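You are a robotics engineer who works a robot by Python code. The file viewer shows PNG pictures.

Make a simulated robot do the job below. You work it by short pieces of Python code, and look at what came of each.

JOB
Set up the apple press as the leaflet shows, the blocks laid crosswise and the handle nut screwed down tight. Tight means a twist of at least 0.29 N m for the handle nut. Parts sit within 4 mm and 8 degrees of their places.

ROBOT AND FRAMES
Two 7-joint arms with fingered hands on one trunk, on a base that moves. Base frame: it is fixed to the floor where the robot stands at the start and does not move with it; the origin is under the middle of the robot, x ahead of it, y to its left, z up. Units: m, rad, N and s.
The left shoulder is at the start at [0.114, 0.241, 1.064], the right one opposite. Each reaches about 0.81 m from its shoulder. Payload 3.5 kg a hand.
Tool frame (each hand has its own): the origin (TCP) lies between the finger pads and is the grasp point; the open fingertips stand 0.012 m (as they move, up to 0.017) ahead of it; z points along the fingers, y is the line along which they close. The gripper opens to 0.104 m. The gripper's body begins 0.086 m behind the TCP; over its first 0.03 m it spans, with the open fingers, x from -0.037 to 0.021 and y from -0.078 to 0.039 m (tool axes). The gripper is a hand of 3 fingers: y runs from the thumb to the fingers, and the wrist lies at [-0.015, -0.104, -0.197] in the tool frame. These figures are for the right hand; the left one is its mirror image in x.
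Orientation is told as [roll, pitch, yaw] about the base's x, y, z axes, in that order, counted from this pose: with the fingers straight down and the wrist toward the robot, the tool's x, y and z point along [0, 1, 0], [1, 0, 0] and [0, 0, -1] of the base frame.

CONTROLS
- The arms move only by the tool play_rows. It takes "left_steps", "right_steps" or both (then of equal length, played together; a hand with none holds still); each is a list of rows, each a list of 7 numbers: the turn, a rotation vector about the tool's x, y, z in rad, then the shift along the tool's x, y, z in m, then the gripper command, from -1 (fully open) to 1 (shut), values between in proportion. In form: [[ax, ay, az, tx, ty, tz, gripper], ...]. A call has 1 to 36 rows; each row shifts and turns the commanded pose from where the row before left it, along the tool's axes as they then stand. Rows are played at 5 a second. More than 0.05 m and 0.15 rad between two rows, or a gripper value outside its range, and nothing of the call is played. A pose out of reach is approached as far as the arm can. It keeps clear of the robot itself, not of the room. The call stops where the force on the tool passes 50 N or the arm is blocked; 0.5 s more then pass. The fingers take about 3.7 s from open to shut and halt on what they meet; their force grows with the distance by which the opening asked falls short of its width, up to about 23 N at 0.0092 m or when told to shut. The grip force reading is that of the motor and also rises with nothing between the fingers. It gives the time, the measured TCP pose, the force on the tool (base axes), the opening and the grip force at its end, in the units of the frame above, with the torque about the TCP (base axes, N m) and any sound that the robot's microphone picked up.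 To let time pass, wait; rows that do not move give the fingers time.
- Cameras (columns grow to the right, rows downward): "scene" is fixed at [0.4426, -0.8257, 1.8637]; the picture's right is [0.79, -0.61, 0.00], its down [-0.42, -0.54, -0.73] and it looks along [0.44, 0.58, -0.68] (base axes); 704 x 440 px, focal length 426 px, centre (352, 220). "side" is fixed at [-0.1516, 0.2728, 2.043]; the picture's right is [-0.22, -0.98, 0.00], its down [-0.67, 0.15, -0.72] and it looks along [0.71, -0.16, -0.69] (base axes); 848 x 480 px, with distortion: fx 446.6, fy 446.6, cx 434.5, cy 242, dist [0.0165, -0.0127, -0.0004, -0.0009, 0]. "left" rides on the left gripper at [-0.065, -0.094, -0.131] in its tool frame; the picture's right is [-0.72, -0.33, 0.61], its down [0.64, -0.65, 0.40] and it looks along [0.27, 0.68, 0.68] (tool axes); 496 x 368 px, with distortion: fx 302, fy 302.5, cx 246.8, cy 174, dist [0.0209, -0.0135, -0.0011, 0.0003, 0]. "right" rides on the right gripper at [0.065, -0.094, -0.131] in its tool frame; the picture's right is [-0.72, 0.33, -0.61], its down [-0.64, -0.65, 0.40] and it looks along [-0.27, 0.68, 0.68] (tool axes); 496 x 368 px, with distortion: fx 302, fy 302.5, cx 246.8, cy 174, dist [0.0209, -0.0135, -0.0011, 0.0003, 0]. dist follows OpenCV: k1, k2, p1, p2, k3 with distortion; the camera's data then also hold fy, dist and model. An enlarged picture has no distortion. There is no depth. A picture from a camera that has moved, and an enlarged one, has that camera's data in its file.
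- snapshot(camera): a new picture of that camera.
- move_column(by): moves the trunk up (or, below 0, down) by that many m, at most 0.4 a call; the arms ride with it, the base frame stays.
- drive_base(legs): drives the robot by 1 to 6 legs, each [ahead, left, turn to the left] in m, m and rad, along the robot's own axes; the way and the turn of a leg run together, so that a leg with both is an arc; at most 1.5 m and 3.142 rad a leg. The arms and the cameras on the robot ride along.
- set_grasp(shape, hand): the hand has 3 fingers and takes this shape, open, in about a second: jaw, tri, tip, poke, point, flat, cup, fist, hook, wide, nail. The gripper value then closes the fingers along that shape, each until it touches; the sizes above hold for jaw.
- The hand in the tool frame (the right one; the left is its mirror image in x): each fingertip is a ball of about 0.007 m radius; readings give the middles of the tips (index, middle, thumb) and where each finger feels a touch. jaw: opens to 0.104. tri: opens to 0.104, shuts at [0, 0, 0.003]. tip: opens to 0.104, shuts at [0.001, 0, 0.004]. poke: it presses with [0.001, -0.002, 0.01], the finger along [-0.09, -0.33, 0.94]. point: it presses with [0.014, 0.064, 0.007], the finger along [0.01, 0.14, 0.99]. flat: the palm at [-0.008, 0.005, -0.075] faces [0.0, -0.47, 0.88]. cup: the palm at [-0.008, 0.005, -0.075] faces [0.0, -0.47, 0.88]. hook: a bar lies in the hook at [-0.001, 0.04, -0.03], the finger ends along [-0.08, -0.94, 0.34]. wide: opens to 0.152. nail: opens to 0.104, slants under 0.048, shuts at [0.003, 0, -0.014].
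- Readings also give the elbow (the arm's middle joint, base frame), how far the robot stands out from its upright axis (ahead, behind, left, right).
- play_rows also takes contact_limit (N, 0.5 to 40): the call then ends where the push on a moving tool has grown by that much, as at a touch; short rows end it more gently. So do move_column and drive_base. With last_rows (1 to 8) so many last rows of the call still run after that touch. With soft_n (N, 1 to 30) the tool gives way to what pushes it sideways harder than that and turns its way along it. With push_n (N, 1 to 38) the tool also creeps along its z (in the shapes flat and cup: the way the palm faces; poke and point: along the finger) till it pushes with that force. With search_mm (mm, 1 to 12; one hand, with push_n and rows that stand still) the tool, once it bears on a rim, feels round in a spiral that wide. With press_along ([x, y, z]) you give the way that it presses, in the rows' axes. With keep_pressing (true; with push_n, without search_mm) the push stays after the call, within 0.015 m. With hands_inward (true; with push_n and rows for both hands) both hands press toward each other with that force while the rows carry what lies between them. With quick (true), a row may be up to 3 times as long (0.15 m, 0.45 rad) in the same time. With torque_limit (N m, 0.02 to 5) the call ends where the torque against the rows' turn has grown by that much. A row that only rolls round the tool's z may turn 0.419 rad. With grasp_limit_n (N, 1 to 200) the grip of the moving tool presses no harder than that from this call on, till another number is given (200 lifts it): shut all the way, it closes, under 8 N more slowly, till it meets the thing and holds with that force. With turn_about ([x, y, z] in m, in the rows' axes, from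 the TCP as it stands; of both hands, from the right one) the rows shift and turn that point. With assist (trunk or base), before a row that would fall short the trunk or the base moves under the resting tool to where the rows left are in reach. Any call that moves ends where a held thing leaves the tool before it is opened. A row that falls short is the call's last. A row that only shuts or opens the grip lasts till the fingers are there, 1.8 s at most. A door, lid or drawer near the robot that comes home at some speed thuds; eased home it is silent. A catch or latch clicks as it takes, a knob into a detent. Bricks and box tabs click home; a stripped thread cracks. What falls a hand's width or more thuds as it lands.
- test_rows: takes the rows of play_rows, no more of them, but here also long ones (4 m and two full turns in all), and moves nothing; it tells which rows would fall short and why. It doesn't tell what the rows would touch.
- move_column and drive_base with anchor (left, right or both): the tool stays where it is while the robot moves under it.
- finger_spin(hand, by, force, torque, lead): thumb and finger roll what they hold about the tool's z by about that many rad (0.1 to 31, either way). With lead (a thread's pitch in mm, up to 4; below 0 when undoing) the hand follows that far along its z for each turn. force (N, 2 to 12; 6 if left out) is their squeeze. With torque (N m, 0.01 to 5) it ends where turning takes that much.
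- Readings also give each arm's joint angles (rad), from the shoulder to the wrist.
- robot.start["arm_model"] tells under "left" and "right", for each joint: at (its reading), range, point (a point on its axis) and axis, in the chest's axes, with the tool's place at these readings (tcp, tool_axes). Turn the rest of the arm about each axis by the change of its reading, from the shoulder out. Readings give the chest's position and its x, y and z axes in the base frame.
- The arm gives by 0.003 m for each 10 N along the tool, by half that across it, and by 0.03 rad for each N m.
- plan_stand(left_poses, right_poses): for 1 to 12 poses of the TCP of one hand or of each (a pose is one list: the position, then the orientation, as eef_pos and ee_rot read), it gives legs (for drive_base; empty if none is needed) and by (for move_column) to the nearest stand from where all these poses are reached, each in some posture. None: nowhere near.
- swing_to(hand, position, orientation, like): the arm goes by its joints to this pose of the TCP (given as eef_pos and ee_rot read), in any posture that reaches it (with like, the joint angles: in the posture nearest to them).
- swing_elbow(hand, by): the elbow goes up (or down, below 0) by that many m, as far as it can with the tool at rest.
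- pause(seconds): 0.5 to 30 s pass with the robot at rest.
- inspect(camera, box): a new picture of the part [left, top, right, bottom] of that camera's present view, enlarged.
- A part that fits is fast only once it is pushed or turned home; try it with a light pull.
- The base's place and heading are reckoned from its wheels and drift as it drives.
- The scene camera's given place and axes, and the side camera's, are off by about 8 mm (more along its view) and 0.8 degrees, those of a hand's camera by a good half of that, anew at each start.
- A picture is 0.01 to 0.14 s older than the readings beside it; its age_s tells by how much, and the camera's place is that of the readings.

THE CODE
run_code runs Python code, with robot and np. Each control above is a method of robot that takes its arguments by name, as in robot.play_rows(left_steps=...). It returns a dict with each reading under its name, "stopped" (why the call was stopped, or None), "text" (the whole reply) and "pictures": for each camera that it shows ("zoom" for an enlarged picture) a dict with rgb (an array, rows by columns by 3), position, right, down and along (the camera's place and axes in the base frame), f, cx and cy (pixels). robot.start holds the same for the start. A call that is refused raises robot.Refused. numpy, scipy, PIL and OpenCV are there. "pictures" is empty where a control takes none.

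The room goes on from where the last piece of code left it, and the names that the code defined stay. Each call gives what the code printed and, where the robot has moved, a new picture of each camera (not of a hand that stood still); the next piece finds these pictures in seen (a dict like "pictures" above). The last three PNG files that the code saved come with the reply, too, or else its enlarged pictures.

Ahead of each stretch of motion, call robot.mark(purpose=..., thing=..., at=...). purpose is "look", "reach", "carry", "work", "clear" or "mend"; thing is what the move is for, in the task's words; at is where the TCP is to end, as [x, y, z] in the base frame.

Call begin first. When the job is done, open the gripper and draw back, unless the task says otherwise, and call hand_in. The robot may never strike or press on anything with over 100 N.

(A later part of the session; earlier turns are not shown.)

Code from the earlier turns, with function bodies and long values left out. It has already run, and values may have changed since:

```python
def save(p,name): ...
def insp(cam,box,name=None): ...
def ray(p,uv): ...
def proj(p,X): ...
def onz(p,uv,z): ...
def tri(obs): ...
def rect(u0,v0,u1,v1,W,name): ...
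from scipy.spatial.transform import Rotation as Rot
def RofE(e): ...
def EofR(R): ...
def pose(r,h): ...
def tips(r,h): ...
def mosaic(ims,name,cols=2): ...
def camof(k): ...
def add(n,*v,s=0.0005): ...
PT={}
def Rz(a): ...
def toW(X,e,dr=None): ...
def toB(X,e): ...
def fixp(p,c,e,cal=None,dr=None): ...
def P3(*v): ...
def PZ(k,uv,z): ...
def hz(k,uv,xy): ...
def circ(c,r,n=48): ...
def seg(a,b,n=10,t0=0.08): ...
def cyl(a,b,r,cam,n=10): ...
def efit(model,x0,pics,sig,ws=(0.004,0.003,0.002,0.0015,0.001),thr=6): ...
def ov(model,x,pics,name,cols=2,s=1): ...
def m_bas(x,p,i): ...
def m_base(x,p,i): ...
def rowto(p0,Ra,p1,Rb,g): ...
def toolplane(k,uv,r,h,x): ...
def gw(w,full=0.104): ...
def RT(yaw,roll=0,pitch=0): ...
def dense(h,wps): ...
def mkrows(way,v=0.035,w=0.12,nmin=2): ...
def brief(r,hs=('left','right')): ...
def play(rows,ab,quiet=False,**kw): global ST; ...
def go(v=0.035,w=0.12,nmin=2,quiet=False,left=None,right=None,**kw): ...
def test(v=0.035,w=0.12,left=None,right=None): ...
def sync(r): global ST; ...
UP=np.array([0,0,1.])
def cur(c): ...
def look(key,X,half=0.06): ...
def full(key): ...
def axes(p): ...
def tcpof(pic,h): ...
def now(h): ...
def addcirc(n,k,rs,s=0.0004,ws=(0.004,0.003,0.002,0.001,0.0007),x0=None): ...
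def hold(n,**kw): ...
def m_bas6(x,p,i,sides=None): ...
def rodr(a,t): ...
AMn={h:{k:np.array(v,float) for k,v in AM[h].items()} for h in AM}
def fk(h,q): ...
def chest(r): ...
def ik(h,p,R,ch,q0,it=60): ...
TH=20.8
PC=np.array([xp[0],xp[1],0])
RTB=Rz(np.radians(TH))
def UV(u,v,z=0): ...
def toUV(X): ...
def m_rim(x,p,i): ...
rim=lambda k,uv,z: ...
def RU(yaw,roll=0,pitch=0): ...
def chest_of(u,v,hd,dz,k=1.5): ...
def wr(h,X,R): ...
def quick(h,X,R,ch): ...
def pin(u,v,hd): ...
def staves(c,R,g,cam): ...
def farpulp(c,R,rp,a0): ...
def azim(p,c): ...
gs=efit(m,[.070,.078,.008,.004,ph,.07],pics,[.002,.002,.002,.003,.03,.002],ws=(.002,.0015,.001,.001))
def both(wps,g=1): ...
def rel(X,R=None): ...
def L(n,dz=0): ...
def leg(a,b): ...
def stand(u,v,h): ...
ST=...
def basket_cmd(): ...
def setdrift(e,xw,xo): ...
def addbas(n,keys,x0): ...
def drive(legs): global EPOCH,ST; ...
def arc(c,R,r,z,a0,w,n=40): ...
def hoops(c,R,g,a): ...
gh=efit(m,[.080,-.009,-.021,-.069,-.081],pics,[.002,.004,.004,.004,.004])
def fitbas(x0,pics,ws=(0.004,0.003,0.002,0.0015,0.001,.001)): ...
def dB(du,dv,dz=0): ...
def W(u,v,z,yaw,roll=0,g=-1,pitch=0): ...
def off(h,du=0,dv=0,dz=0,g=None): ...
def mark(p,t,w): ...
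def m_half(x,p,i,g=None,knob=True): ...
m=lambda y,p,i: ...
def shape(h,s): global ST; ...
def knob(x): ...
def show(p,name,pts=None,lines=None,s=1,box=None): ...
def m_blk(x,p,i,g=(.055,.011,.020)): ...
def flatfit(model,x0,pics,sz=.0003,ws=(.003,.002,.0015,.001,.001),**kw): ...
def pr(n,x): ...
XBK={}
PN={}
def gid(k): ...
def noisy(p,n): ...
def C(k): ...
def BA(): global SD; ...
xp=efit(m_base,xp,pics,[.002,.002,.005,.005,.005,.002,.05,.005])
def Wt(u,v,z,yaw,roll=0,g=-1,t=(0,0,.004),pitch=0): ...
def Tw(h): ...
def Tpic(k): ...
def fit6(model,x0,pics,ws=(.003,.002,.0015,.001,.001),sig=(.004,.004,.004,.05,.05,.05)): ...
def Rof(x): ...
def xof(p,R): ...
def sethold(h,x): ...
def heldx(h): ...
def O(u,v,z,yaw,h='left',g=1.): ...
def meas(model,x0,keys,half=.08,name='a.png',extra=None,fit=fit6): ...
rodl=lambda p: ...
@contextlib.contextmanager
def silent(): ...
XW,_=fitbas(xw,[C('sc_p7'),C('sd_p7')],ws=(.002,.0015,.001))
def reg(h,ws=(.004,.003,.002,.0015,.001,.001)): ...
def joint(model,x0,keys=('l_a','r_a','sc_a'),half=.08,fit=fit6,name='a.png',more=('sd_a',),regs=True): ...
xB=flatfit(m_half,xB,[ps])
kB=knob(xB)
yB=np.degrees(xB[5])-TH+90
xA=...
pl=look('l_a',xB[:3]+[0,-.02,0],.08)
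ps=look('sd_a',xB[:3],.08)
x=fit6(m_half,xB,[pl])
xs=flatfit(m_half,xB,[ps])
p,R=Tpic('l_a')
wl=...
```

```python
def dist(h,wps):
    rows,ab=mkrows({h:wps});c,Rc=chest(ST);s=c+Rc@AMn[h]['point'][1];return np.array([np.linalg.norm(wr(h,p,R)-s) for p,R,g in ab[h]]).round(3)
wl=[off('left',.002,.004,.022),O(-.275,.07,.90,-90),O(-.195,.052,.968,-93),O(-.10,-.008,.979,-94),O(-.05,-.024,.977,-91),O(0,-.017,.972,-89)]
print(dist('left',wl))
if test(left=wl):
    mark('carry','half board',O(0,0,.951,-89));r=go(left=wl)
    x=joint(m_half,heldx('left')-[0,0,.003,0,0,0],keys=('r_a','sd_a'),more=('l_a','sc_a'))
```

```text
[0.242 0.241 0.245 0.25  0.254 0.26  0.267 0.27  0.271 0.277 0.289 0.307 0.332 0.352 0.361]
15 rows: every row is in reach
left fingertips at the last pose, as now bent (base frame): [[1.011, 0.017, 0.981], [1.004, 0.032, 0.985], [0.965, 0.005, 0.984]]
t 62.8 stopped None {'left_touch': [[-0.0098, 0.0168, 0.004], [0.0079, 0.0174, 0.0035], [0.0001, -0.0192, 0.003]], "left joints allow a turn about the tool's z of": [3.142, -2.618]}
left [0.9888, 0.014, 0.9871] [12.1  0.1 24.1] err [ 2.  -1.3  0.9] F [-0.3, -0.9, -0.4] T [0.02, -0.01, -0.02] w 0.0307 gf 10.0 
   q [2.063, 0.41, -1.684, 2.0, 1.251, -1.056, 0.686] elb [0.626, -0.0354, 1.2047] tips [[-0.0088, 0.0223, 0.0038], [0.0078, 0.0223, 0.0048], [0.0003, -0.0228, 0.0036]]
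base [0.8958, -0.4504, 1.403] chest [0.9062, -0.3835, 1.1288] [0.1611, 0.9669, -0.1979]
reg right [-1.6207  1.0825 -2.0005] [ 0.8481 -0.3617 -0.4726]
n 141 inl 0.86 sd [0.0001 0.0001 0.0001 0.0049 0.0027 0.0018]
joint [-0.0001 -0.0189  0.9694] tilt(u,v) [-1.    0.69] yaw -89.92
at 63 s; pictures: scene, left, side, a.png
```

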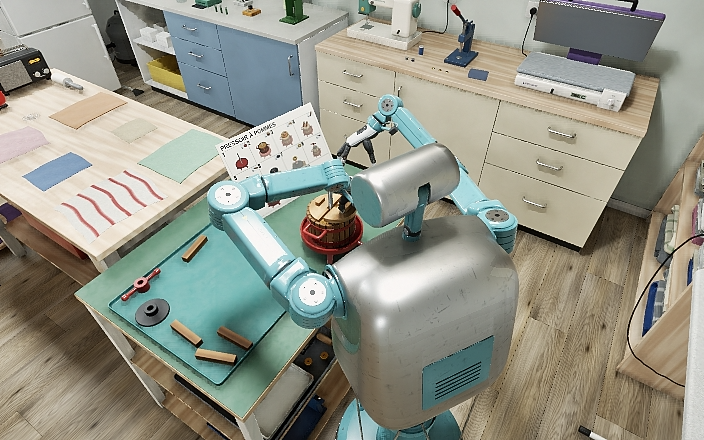

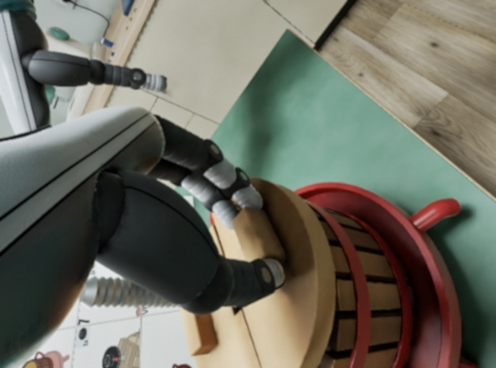

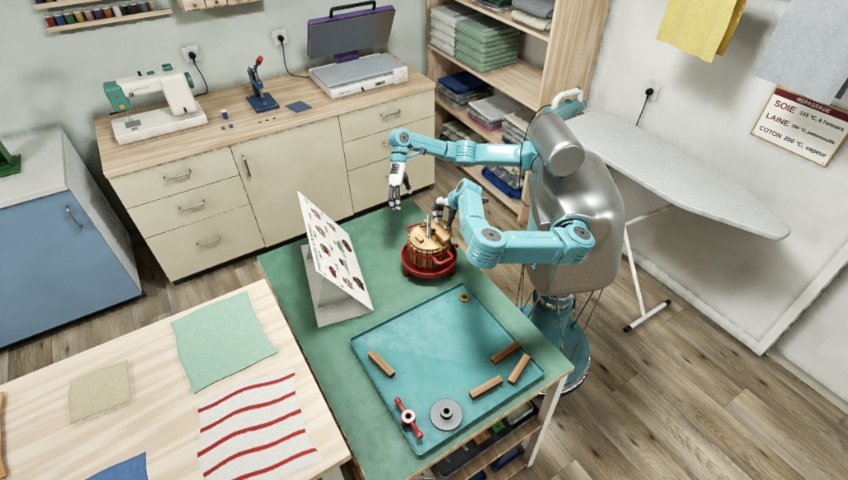

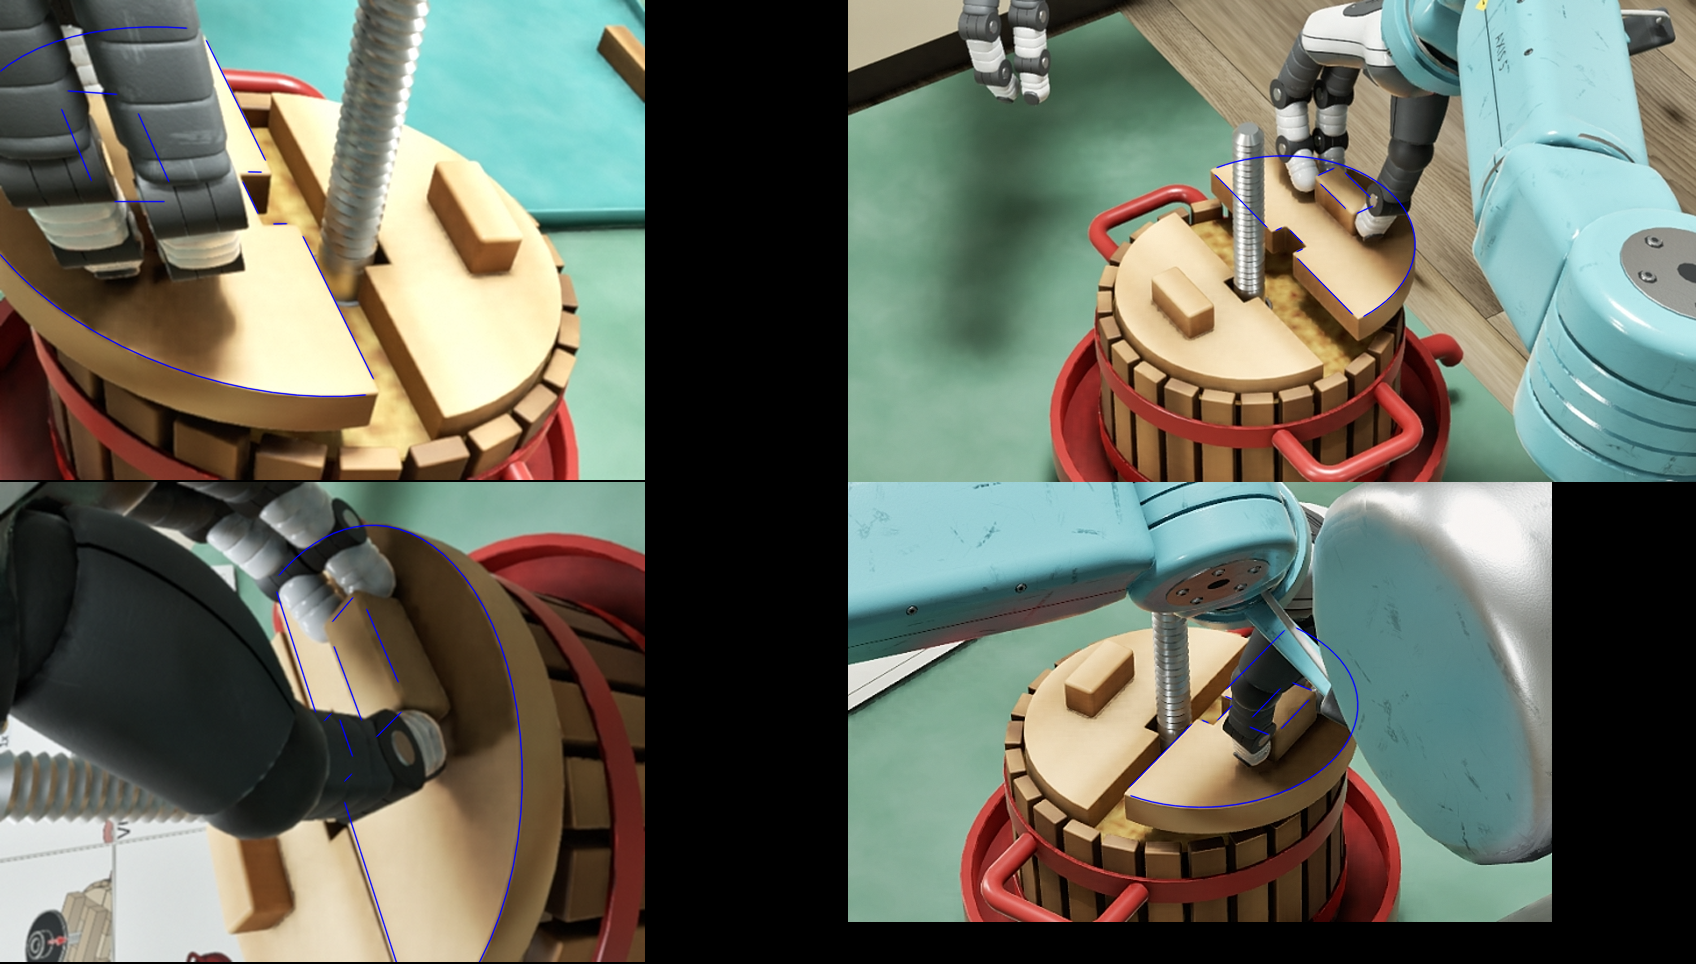

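```python
PLACED=[(m_half,xA)]
def reg(h,ws=(.003,.002,.0015,.001,.001)):
    k=h[0]+'_reg';full(k);PN.pop(gid(k),None);p=C(k);c=XW[:3];az=azim(p,c)
    Ls=m_bas6(XW,p,0)[2:]+staves(c,Rz(XW[5]),gs,None)+hoops(c,np.eye(3),gh,az)[:2]+cyl(UV(0,0,.99),UV(0,0,1.048),.0078,p['position'],20)+[arc(PC,np.eye(3),r_,xp[2],az+np.pi,1.7) for r_ in xp[3:5]]
    for m,x in PLACED: Ls+=m(x,p,0)
    mm=lambda y,p,i:[(L-c)@Rot.from_rotvec(y[3:]).as_matrix().T+c+y[:3] for L in Ls]
    with silent(): y=efit(mm,np.zeros(6),[p],[.002]*3+[.004]*3,ws)
    D=Rot.from_rotvec(-y[3:]).as_matrix();pos=c+D@(p['position']-c-y[:3]);PN[gid(k)]=np.r_[pos-p['position'],-y[3:]];print('reg',h,-y[:3]*1000,np.degrees(-y[3:]))
reg('right')
pr('fixed',fit6(m_half,x,[C('sd_a'),C('sc_a')],ws=(.002,.001,.001)))
x=fit6(m_half,x,[C(k) for k in('r_a','sd_a','sc_a')],ws=(.002,.001,.001));pr('all',x)
pr('A in r',flatfit(m_half,xA,[C('r_a')]));pr('A in sd',flatfit(m_half,xA,[C('sd_a')]))
```

```text
reg right [-1.5206  0.8643 -1.7264] [ 0.3498 -0.3993 -0.2762]
n 151 inl 0.8 sd [0.0002 0.0001 0.0002 0.004  0.0023 0.0024]
fixed [-0.0006 -0.0187  0.9698] tilt(u,v) [-0.74  0.13] yaw -89.41
n 205 inl 0.8 sd [0.0001 0.0001 0.0001 0.0037 0.0022 0.0017]
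all [-0.0003 -0.0189  0.9694] tilt(u,v) [-1.13  0.42] yaw -89.75
n 90 inl 0.89 sd [0.0003 0.0001 0.0003 0.0022]
A in r [-0.0002  0.0002  0.9507] tilt(u,v) [0. 0.] yaw 90.85
n 95 inl 0.92 sd [0.0003 0.0001 0.0003 0.0023]
A in sd [-0.0004  0.0001  0.9506] tilt(u,v) [0. 0.] yaw 90.99
at 63 s; pictures: none, as the robot has not moved
```

```python
x[3:5]*=.7;x[5]+=np.radians(.2);sethold('left',x)
r=go(v=.008,left=[O(-.0004,-.008,.9695,-89.1),O(-.0004,-.0004,.968,-89.1),O(-.0004,-.0003,.947,-89.1)],contact_limit=3)
x=joint(m_half,np.r_[UV(0,0,.9506),0,0,np.radians(-89+TH)],keys=('r_a','sd_a','sc_a'),more=('l_a',))
```

```text
t 65.2 stopped stopped in row 7 (left hand): the force on the tool changed by as much as was asked; the commanded pose now lies on the row's line, as far along as the tool got {'left_touch': [[-0.0103, 0.0188, 0.0063], [0.007, 0.0172, 0.0039], [-0.0016, -0.0189, 0.0031]], "left joints allow a turn about the tool's z of": [3.142, -2.618], 'stopped in row 7 (left hand)': "the force on the tool changed by as much as was asked; the commanded pose now lies on the row's line, as far along as the tool got"}
left [0.9805, 0.0319, 0.9667] [12.6 -0.2 24.9] err [ 0.9 -0.3  3.5] F [0.2, -0.3, 0.5] T [-0.03, -0.06, 0.01] w 0.0294 gf 10.0 
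   q [2.026, 0.431, -1.724, 1.983, 1.192, -1.019, 0.677] elb [0.6204, -0.0335, 1.1953] tips [[-0.0088, 0.0223, 0.0038], [0.009, 0.0218, 0.0035], [-0.0011, -0.0242, 0.003]]
base [0.8958, -0.4504, 1.403] chest [0.907, -0.3853, 1.1292] [0.1611, 0.9671, -0.1967]
reg right [-1.7835  0.7783 -2.1033] [ 0.2944 -0.4452 -0.1886]
n 215 inl 0.83 sd [0.0001 0.0001 0.0001 0.0028 0.0021 0.0017]
joint [-0.0012 -0.0005  0.9509] tilt(u,v) [ 0.91 -0.04] yaw -87.76
at 65 s; pictures: scene, left, side, a.png
```

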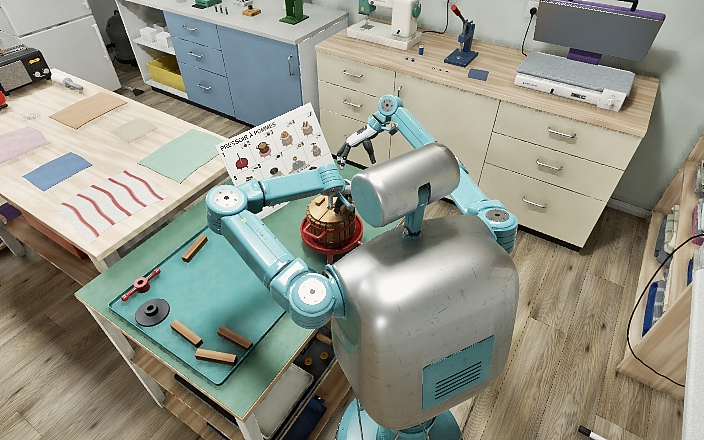

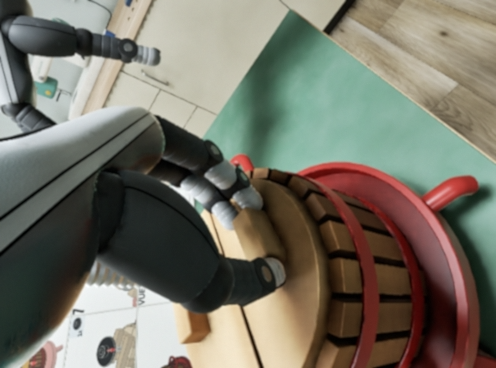

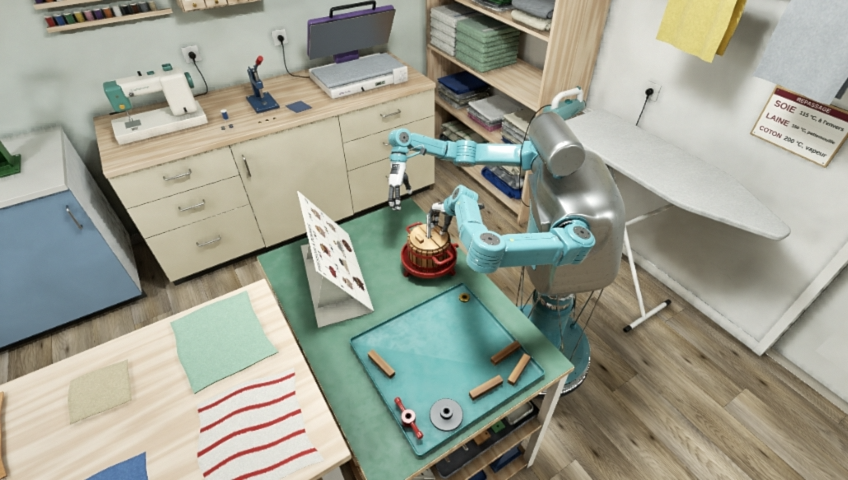

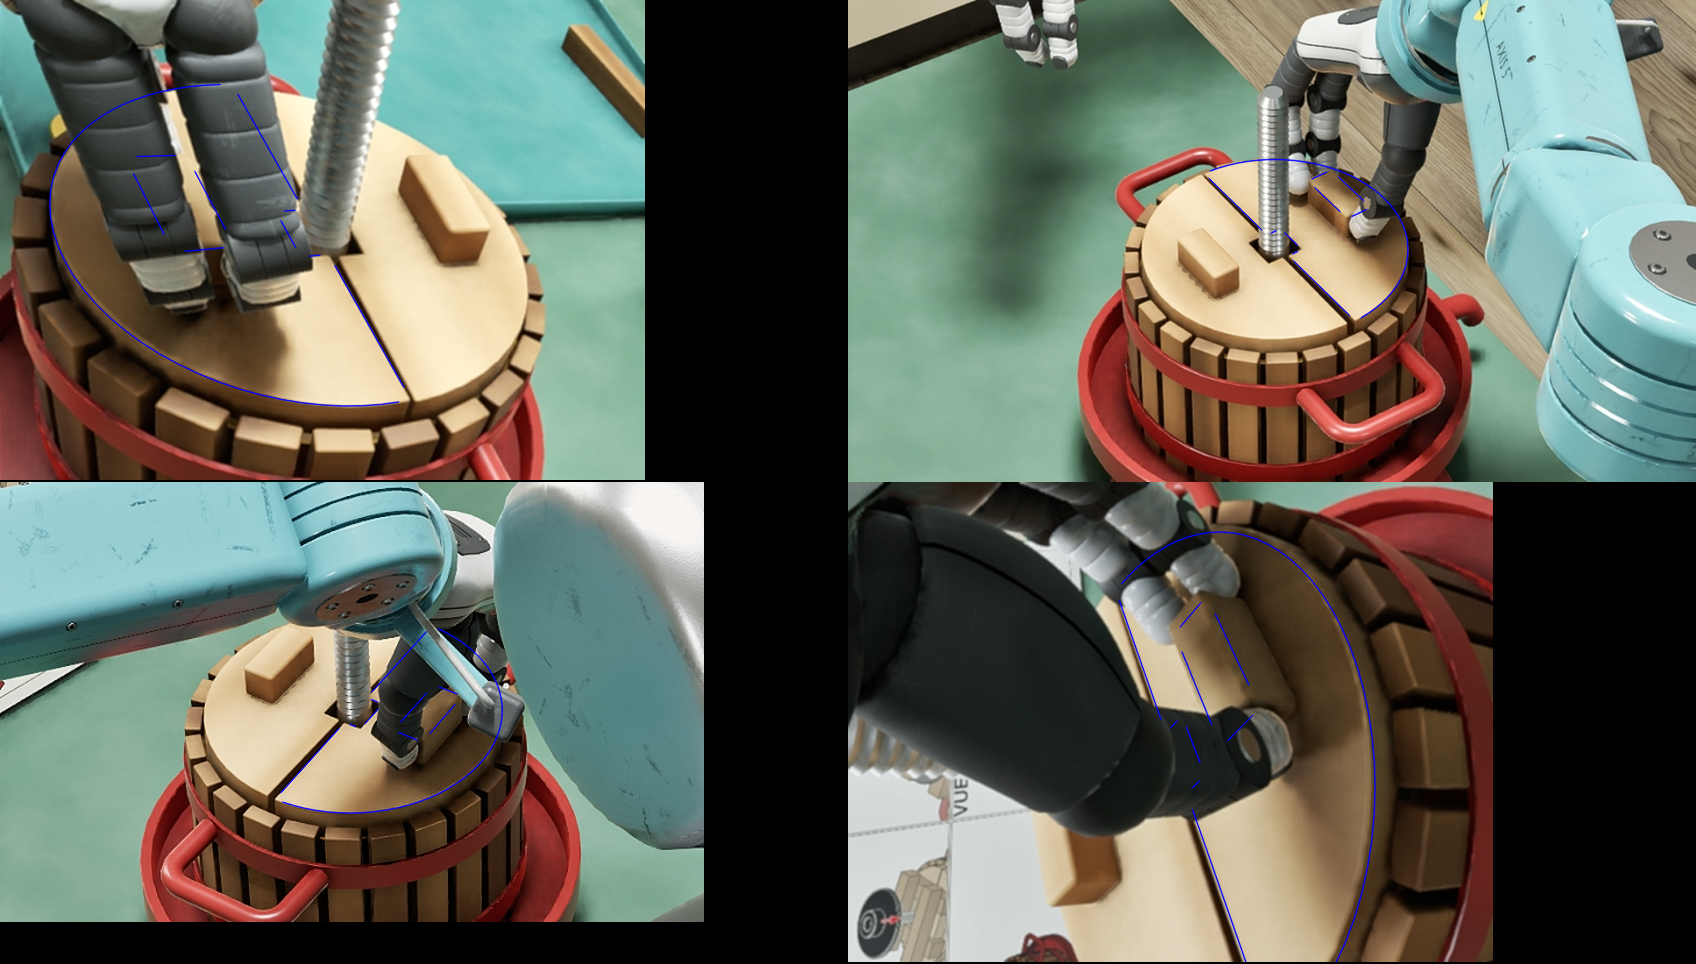

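```python
ZB=PT['b1a'][2];print(ZB)
def blkpos(i,key='sd_a'):
    XBK[i][2]=ZB;p=look(key,XBK[i][:3],.08);XBK[i]=flatfit(m_blk,XBK[i],[p]);pr('b%d'%i,XBK[i]);return XBK[i]
def along(x,d): return toUV(x[:3]+Rz(x[5])@[d,0,0])
x=blkpos(1);g1=along(x,.0195);y1=np.degrees(x[5])-TH-90
mark('clear','half board',off('left',0,-.008,.028));hold(1,left=gw(.054),quiet=True)
wl=[off('left',0,-.006,.028),W(-.085,-.045,1.0,1,9,gw(.054)),W(-.17,.005,.985,1,-2,gw(.052)),W(-.32,.04,.925,2,-11,gw(.048)),Wt(g1[0]+.015,g1[1],.87,y1,-14,gw(.044)),Wt(g1[0],g1[1],.843,y1,-14,gw(.044))]
print(dist('left',wl))
def precheck(model,x0,half=.08,more=()):
    pl=look('l_a',x0[:3],half);ps=look('sd_a',x0[:3],half)
    xs=flatfit(model,x0,[ps]);x=flatfit(model,x0,[pl],sz=.0015);pr('side',xs);pr('left',x)
    p,R=Tpic('l_a');print('tcp read',toUV(p),'cmd',toUV(Tw('left')[0]),'obj in tool',R.T@(x[:3]-p));tp=p+np.array(ST['left_fingertips'])@R.T
    ims=[show(pl,None,tp,model(x,pl,0),s=1.3),show(ps,None,tp,model(xs,ps,0))]
    for k in more: q=look(k,UV(0,0,.97),.08);ims.append(show(q,None,None,sum([m(y,q,0) for m,y in PLACED[-2:]],[])))
    mosaic(ims,'a.png');return xs,x
def placed(model,x0,keys=('sc_b','sd_b'),name='placed'):
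    x=flatfit(model,x0,[look(k,x0[:3],.08) for k in keys],sz=.002);pr(name,x);PLACED.append((model,x));return x
if test(left=wl):
    mark('reach','block',Wt(g1[0],g1[1],.8155,y1,-14));r=go(left=wl)
    xB=placed(m_half,np.r_[UV(-.001,0,.9506),0,0,np.radians(-88+TH)])
    xs,xl=precheck(m_blk,XBK[1],more=('sc_b','sd_b'))
```

```text
0.8238194957673045
n 52 inl 1.0 sd [0.0002 0.0002 0.0003 0.0026]
b1 [-0.4675  0.0096  0.8238] tilt(u,v) [0. 0.] yaw 93.09
[0.368 0.359 0.332 0.31  0.303 0.308 0.315 0.318 0.321 0.325 0.33  0.337 0.343 0.348 0.355 0.366 0.374 0.378]
18 rows: every row is in reach
left fingertips at the last pose, as now bent (base frame): [[0.556, -0.083, 0.845], [0.548, -0.067, 0.841], [0.49, -0.106, 0.844]]
t 70.8 stopped None {"left joints allow a turn about the tool's z of": [2.618, -1.571]}
left [0.5218, -0.0883, 0.847] [-13.7   0.2  26.6] err [0.7 1.8 0.1] F [-0.6, 0.1, 0.3] T [-0.02, -0.01, 0.01] w 0.0444 gf 0.0 
   q [1.799, 1.902, -1.899, 1.936, 2.159, -1.122, -1.072] elb [0.3684, -0.3505, 1.1147] tips [[-0.0077, 0.0286, 0.0037], [0.0085, 0.029, 0.003], [0.0005, -0.0307, 0.0036]]
base [0.8958, -0.4504, 1.403] chest [0.907, -0.3852, 1.1294] [0.1611, 0.9671, -0.1966]
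n 187 inl 0.99 sd [0.0001 0.0001 0.0001 0.0017]
placed [-0.0013 -0.0006  0.9505] tilt(u,v) [0. 0.] yaw -87.88
n 29 inl 0.79 sd [0.0003 0.0002 0.0003 0.0049]
n 46 inl 0.93 sd [0.0004 0.0002 0.0006 0.0029]
side [-0.4677  0.0096  0.8238] tilt(u,v) [0. 0.] yaw 92.68
left [-0.4651  0.0094  0.822 ] tilt(u,v) [0. 0.] yaw 93.31
tcp read [-0.4683  0.0321  0.8483] cmd [-0.4686  0.0301  0.8469] obj in tool [-0.016   0.0019  0.031 ]
at 71 s; pictures: scene, left, side, a.png
```

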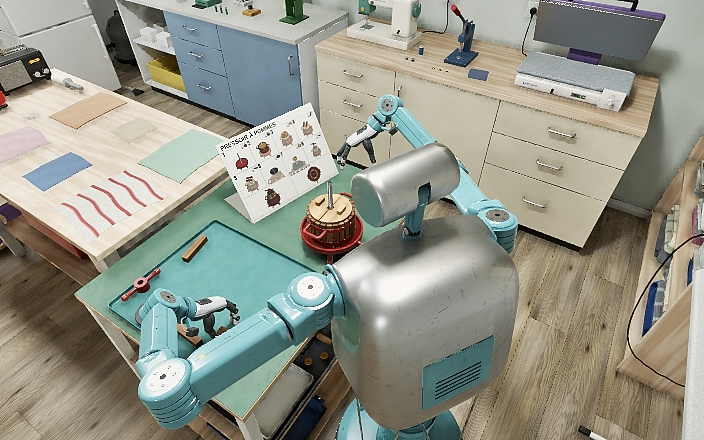

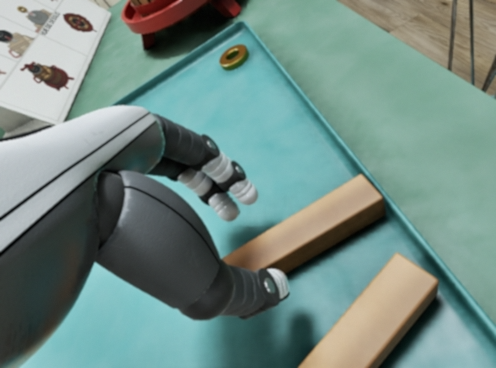

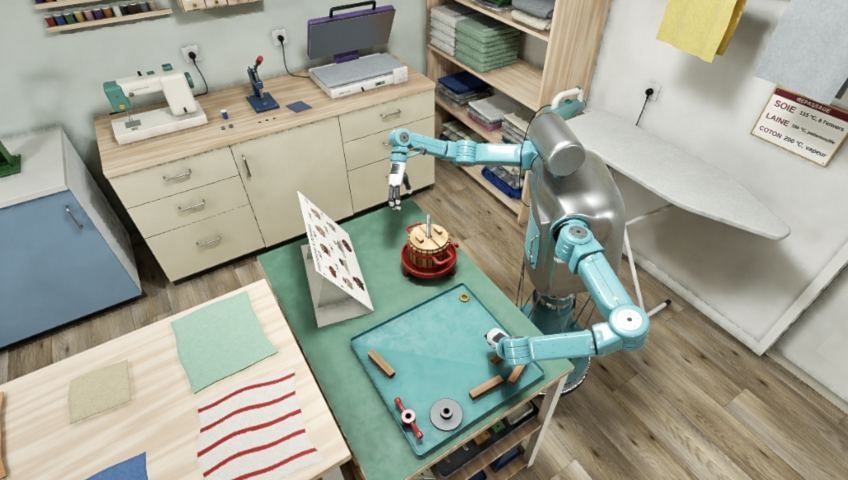

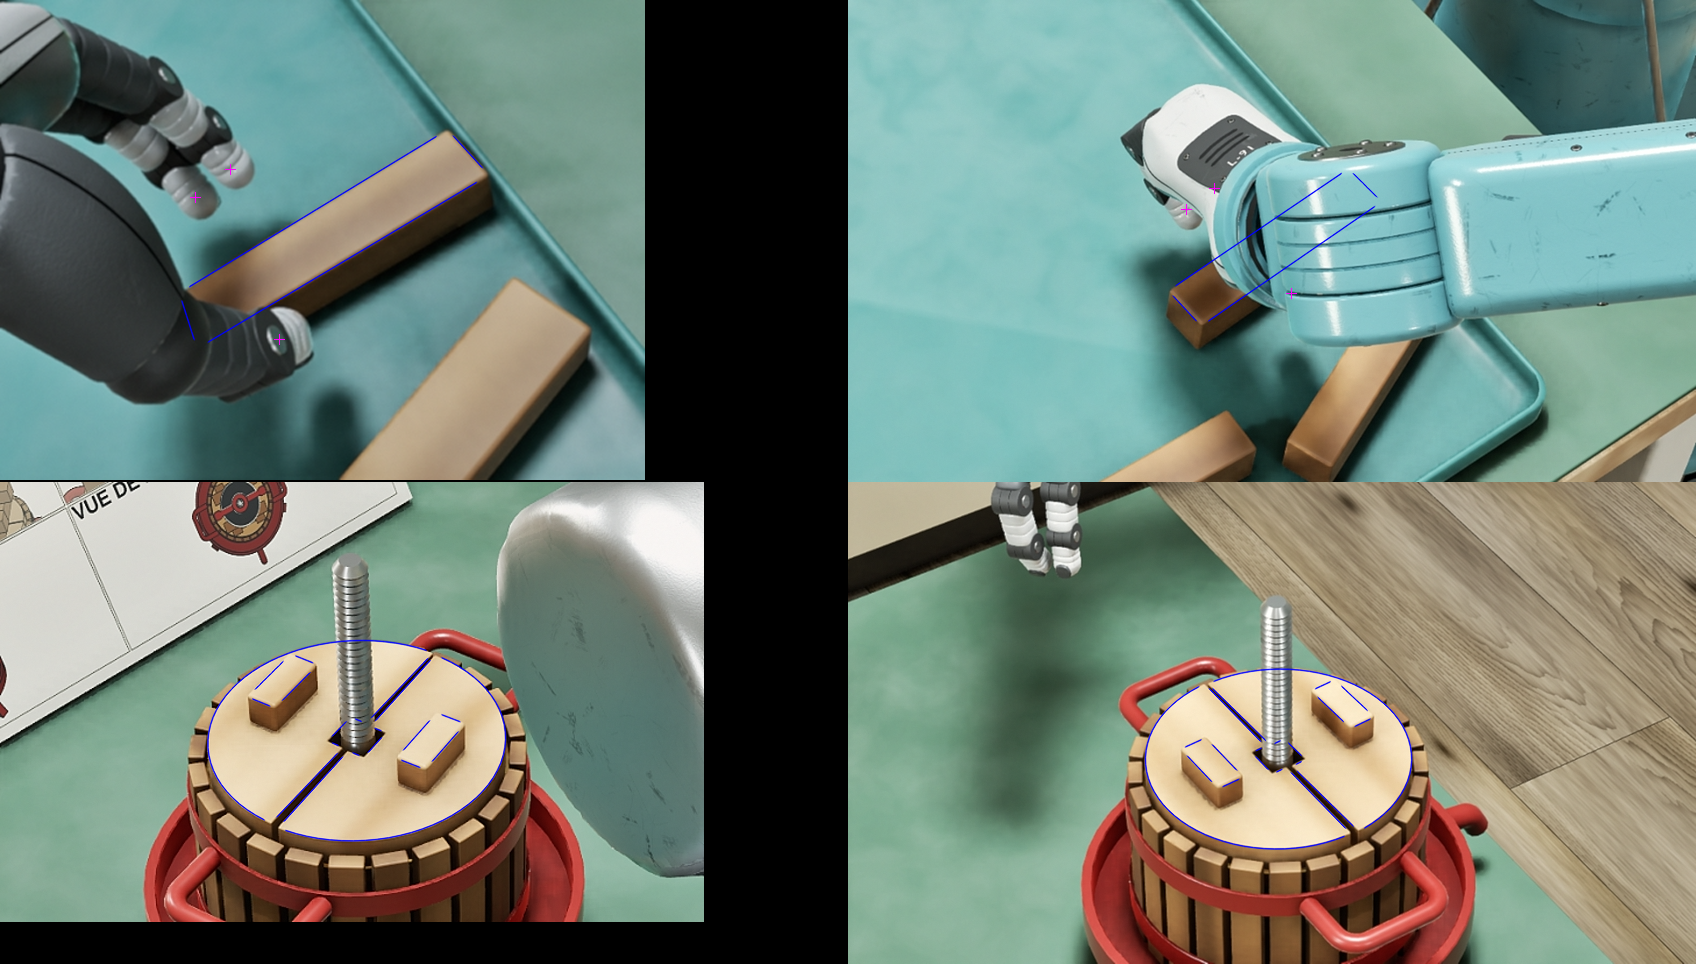

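```python
GB=[.055,.011,.021]
def m_blk(x,p,i,g=None):
    R=Rof(x);c=np.array(x[:3]);a,b,h=GB if g is None else g;f=lambda *v:c+R@np.array(v)
    k=[(-a,-b),(a,-b),(a,b),(-a,b)];cam=R.T@(p['position']-c);vis=[cam[1]<-b,cam[0]>a,cam[1]>b,cam[0]<-a]
    o=[seg(f(*k[j],0),f(*k[(j+1)%4],0),[20,6][j%2],[.04,.15][j%2]) for j in range(4)]
    for j in range(4):
        z=-h*vis[j];o.append(seg(f(*k[j],z),f(*k[(j+1)%4],z),[12,5][j%2],[.04,.15][j%2]))
        o.append(seg(f(*k[j],0),f(*k[j],-h),4,.2) if vis[j] or vis[j-1] else o[j][:4])
    return o
y=efit(lambda y,p,i:m_blk(np.r_[y[:3],0,0,y[3]],p,i,y[4:]),[*XBK[4][:3],XBK[4][5],*GB],[C(k) for k in('sd_t1','sc_t1','l2')],[.003,.003,.002,.03,.002,.002,.002],(.003,.002,.001,.001));print(y)
r=go(v=.012,left=[off('left',.0012,-.0018,-.010,gw(.040)),off('left',.0012,-.002,-.0285,gw(.034))],quiet=True)
r=hold(1,left=1.0)
pl=look('l_a',XBK[1][:3],.08);x=fit6(m_blk,XBK[1],[pl]);pr('left',x);p,R=Tpic('l_a');print(toUV(p))
show(pl,'a.png',None,m_blk(x,pl,0),s=1.5);
```

```text
n 301 inl 0.97 sd [0.0001 0.     0.0001 0.001  0.0001 0.     0.0002]
[0.6053 0.27   0.8244 0.5499 0.0547 0.0108 0.0206]
t 73.6 stopped None {'left_mean force': [0.11, -0.01, -0.07], 'left_touch': [[-0.008, 0.0121, 0.0039], [0.008, 0.0127, 0.0045], [-0.0006, -0.0097, 0.0029]], 'right_mean force': [-0.1, -0.27, 0.17], "left joints allow a turn about the tool's z of": [2.443, -3.142]}
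left [0.523, -0.0891, 0.8193] [-13.7   0.2  26.6] err [-0.   2.4  0.9] F [0.4, 0.3, 0.0] T [-0.03, 0.0, 0.01] w 0.0191 gf 10.3 
   q [1.775, 1.868, -1.979, 1.911, 2.169, -1.031, -1.133] elb [0.3703, -0.3402, 1.1119] tips [[-0.0076, 0.0163, 0.0035], [0.0087, 0.0164, 0.0033], [0.0001, -0.0152, 0.0026]]
base [0.8958, -0.4504, 1.403] chest [0.907, -0.3853, 1.1294] [0.1611, 0.9672, -0.1966]
n 56 inl 0.91 sd [0.0006 0.0003 0.0005 0.0156 0.0263 0.012 ]
left [-0.4764  0.0125  0.8408] tilt(u,v) [-0.22  2.9 ] yaw 91.97
[-0.4665  0.0291  0.8202]
at 74 s; pictures: scene, left, side, a.png
```

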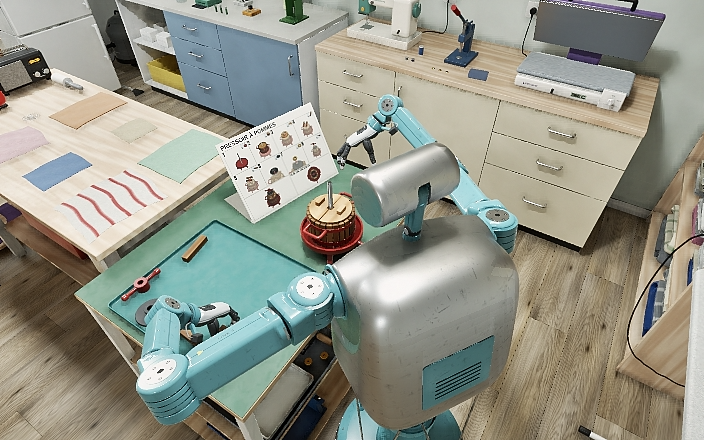

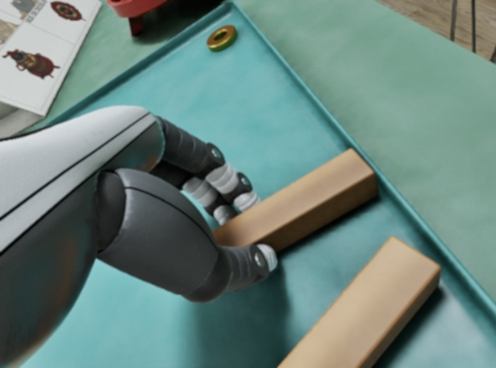

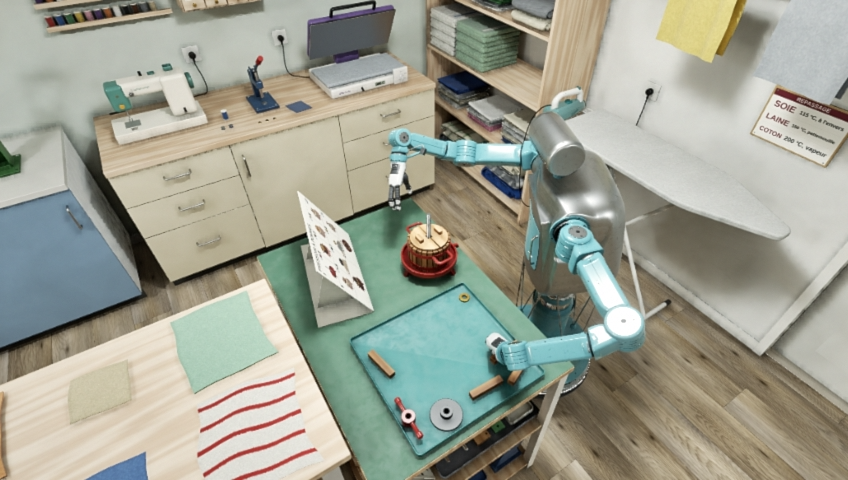

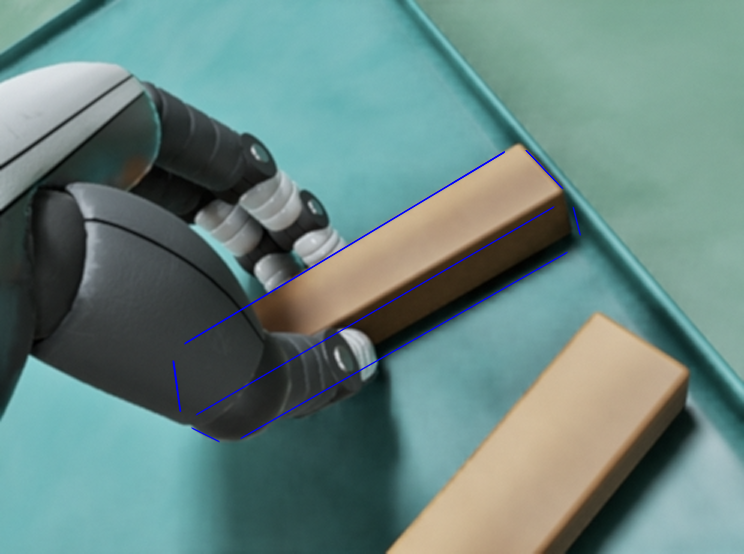

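```python
GB=[.0548,.0108,.020]
m_top=lambda x,p,i:m_blk(x,p,i)[:4]
x=flatfit(m_top,XBK[1],[pl]);pr('left',x)
x=XBK[1].copy();x[:3]+=RTB@[.001,0,0];sethold('left',x)
wl=[off('left',.002,.003,.025),O(-.33,.055,.92,92),O(-.16,.085,.998,91),O(-.02,.088,1.002,91),O(.033,.06,1.0,91),O(.033,0,.995,91)]
print(dist('left',wl))
if test(left=wl):
    mark('carry','block',O(.031,0,.9706,91));r=go(left=wl)
    x=joint(m_blk,heldx('left')-[0,0,.002,0,0,0],keys=('l_a','r_a','sc_a'),more=('sd_a',))
```

```text
n 39 inl 0.95 sd [0.0003 0.0002 0.0003 0.0038]
left [-0.4632  0.0081  0.8237] tilt(u,v) [0. 0.] yaw 91.98
[0.381 0.377 0.374 0.373 0.374 0.378 0.384 0.392 0.402 0.414 0.428 0.442 0.459 0.478 0.497 0.511 0.518 0.525 0.509 0.491 0.482]
21 rows: every row is in reach
left fingertips at the last pose, as now bent (base frame): [[1.004, 0.099, 0.988], [0.998, 0.113, 0.984], [0.972, 0.093, 0.987]]
t 78.2 stopped None {'left_touch': [[-0.0085, 0.0126, 0.0032], [0.009, 0.0107, 0.0029], [-0.0009, -0.011, 0.0028]], "left joints allow a turn about the tool's z of": [1.047, -2.269]}
left [0.9845, 0.0999, 0.992] [-13.9  -0.2  24.3] err [-0.8  0.1  2.4] F [-0.7, 0.1, -1.1] T [0.03, -0.01, 0.02] w 0.0202 gf 10.2 
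   q [1.997, 0.412, -1.752, 1.396, 2.059, -0.88, -0.042] elb [0.6231, -0.0309, 1.1841] tips [[-0.0089, 0.0153, 0.0031], [0.009, 0.015, 0.0036], [-0.0008, -0.016, 0.0026]]
base [0.8958, -0.4504, 1.403] chest [0.9069, -0.3853, 1.1294] [0.1611, 0.9672, -0.1965]
reg left [-0.794   1.8355 -0.7005] [ 0.0606 -0.188  -0.0994]
reg right [-1.5062  0.5835 -1.6031] [ 0.1291 -0.318  -0.0656]
n 230 inl 0.86 sd [0.0001 0.0001 0.0001 0.0027 0.0052 0.0018]
joint [ 0.0339 -0.0002  0.9953] tilt(u,v) [ 0.56 -0.31] yaw 91.84
at 78 s; pictures: scene, left, side, a.png
```

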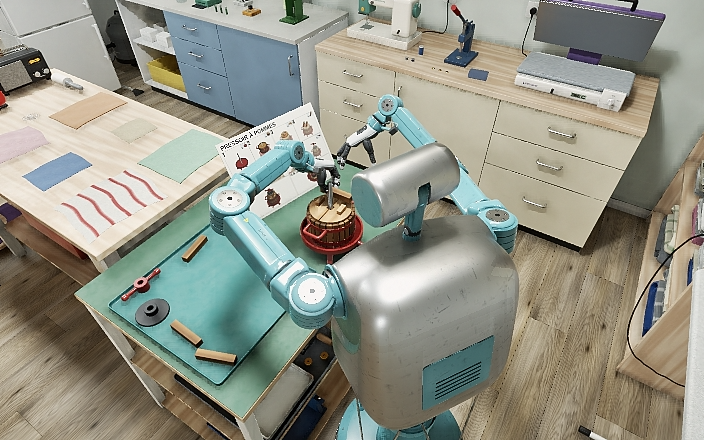

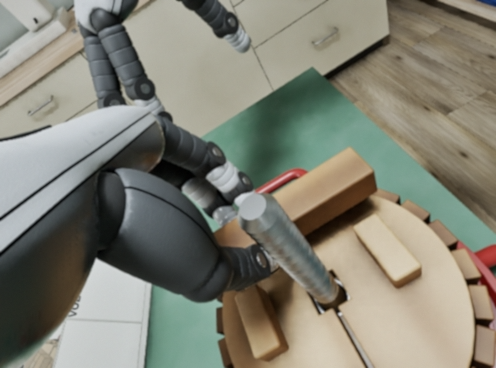

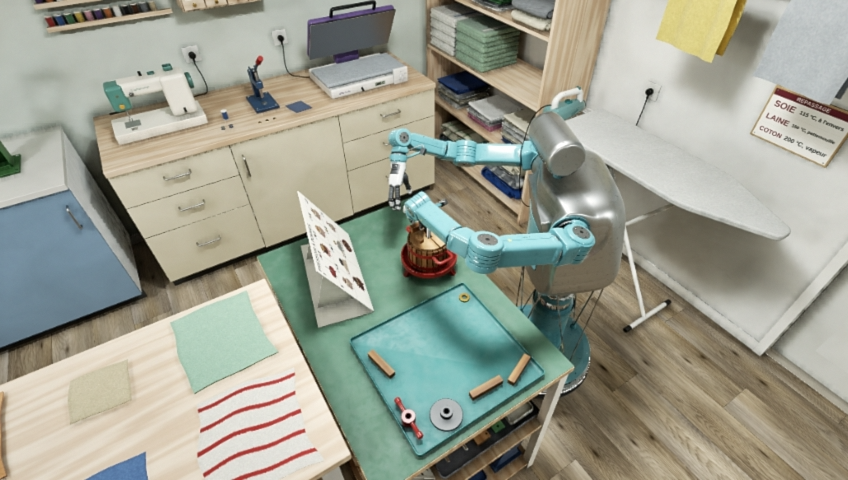

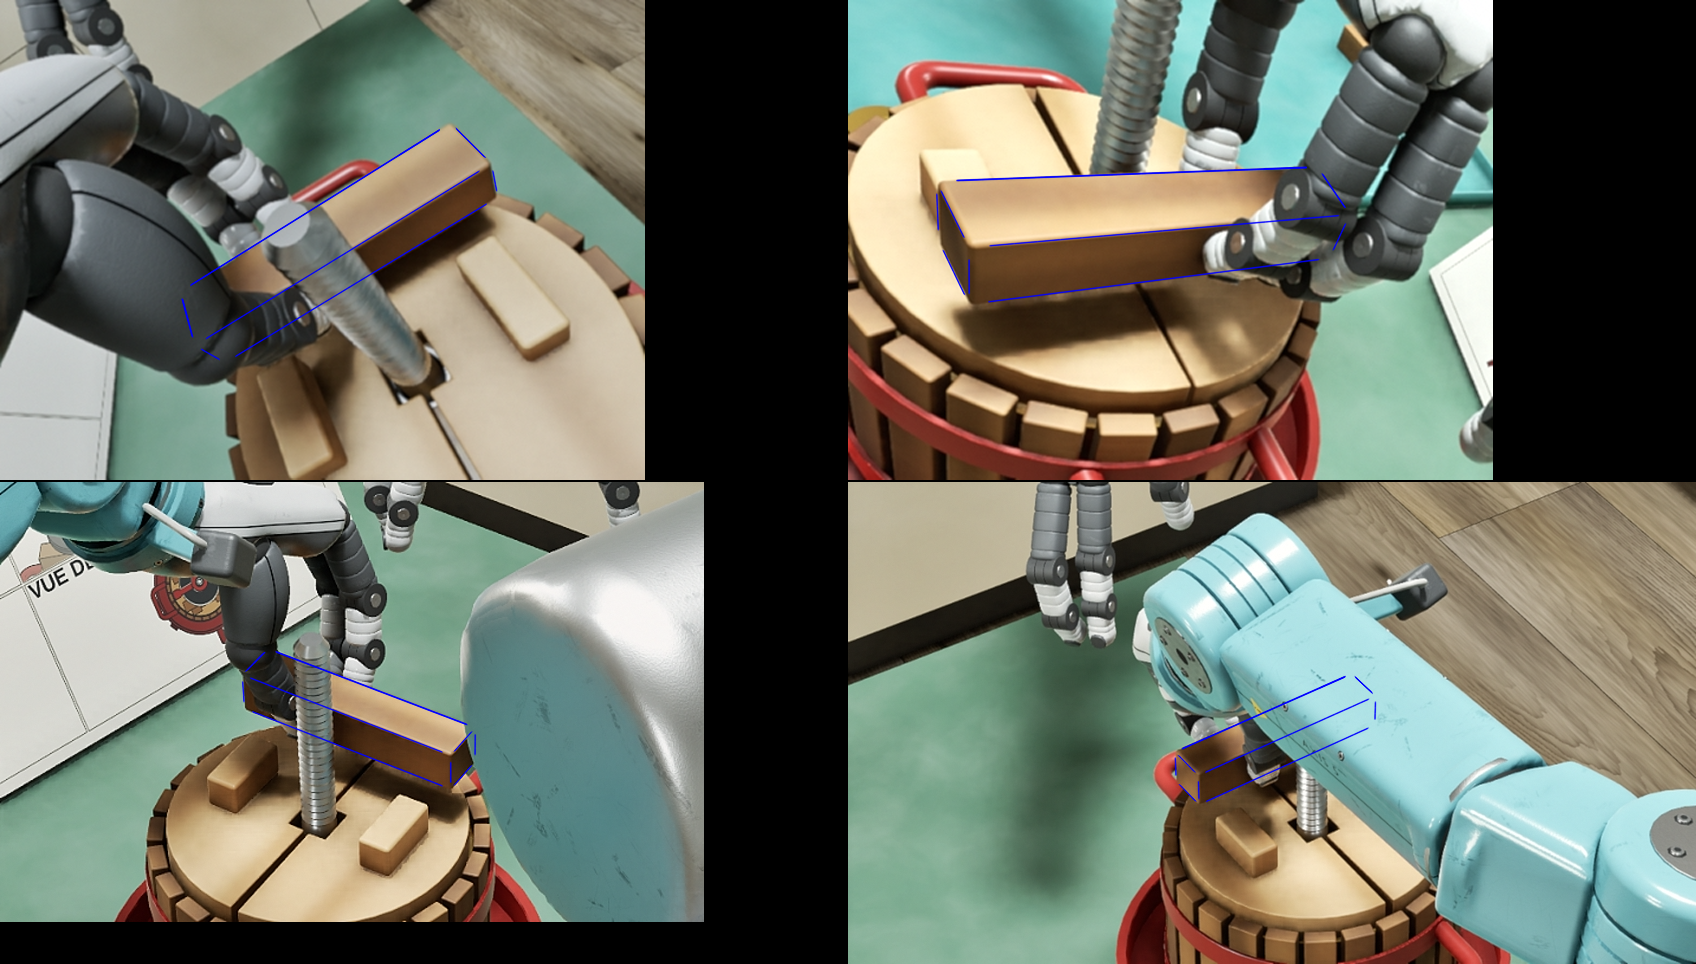

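```python
x[3:5]*=.5;sethold('left',x)
r=go(v=.008,left=[O(.0313,0,.988,90.7),O(.0312,0,.9675,90.7)],contact_limit=2.5)
x=joint(m_blk,np.r_[UV(.031,0,.9706),0,0,np.radians(90.7+TH)],keys=('l_a','r_a','sc_a'),more=('sd_a',))
```

```text
t 80.1 stopped stopped in row 6 (left hand): the force on the tool changed by as much as was asked; the commanded pose now lies on the row's line, as far along as the tool got {'left_touch': [[-0.009, 0.0119, 0.0044], [0.0087, 0.0104, 0.0034], [-0.0009, -0.0106, 0.0031]], "left joints allow a turn about the tool's z of": [1.047, -2.443], 'stopped in row 6 (left hand)': "the force on the tool changed by as much as was asked; the commanded pose now lies on the row's line, as far along as the tool got"}
left [0.9818, 0.0988, 0.9674] [-14.2   0.3  23.5] err [-1.3 -0.3  5.7] F [0.5, 1.0, 1.5] T [-0.01, -0.02, 0.02] w 0.019 gf 10.2 
   q [1.946, 0.417, -1.751, 1.398, 2.039, -0.866, -0.068] elb [0.6247, -0.0293, 1.168] tips [[-0.0088, 0.0162, 0.0044], [0.009, 0.015, 0.0036], [-0.0008, -0.016, 0.0026]]
base [0.8958, -0.4504, 1.403] chest [0.9069, -0.3854, 1.1294] [0.1611, 0.9672, -0.1965]
reg left [0.0698 0.6288 0.089 ] [-0.092   0.018  -0.1201]
reg right [-1.4741  0.7325 -1.7783] [ 0.1052 -0.3314 -0.1031]
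n 224 inl 0.83 sd [0.0001 0.0001 0.0001 0.0028 0.0055 0.0018]
joint [ 0.031  -0.0001  0.9719] tilt(u,v) [-0.03  0.31] yaw 91.03
at 80 s; pictures: scene, left, side, a.png
```

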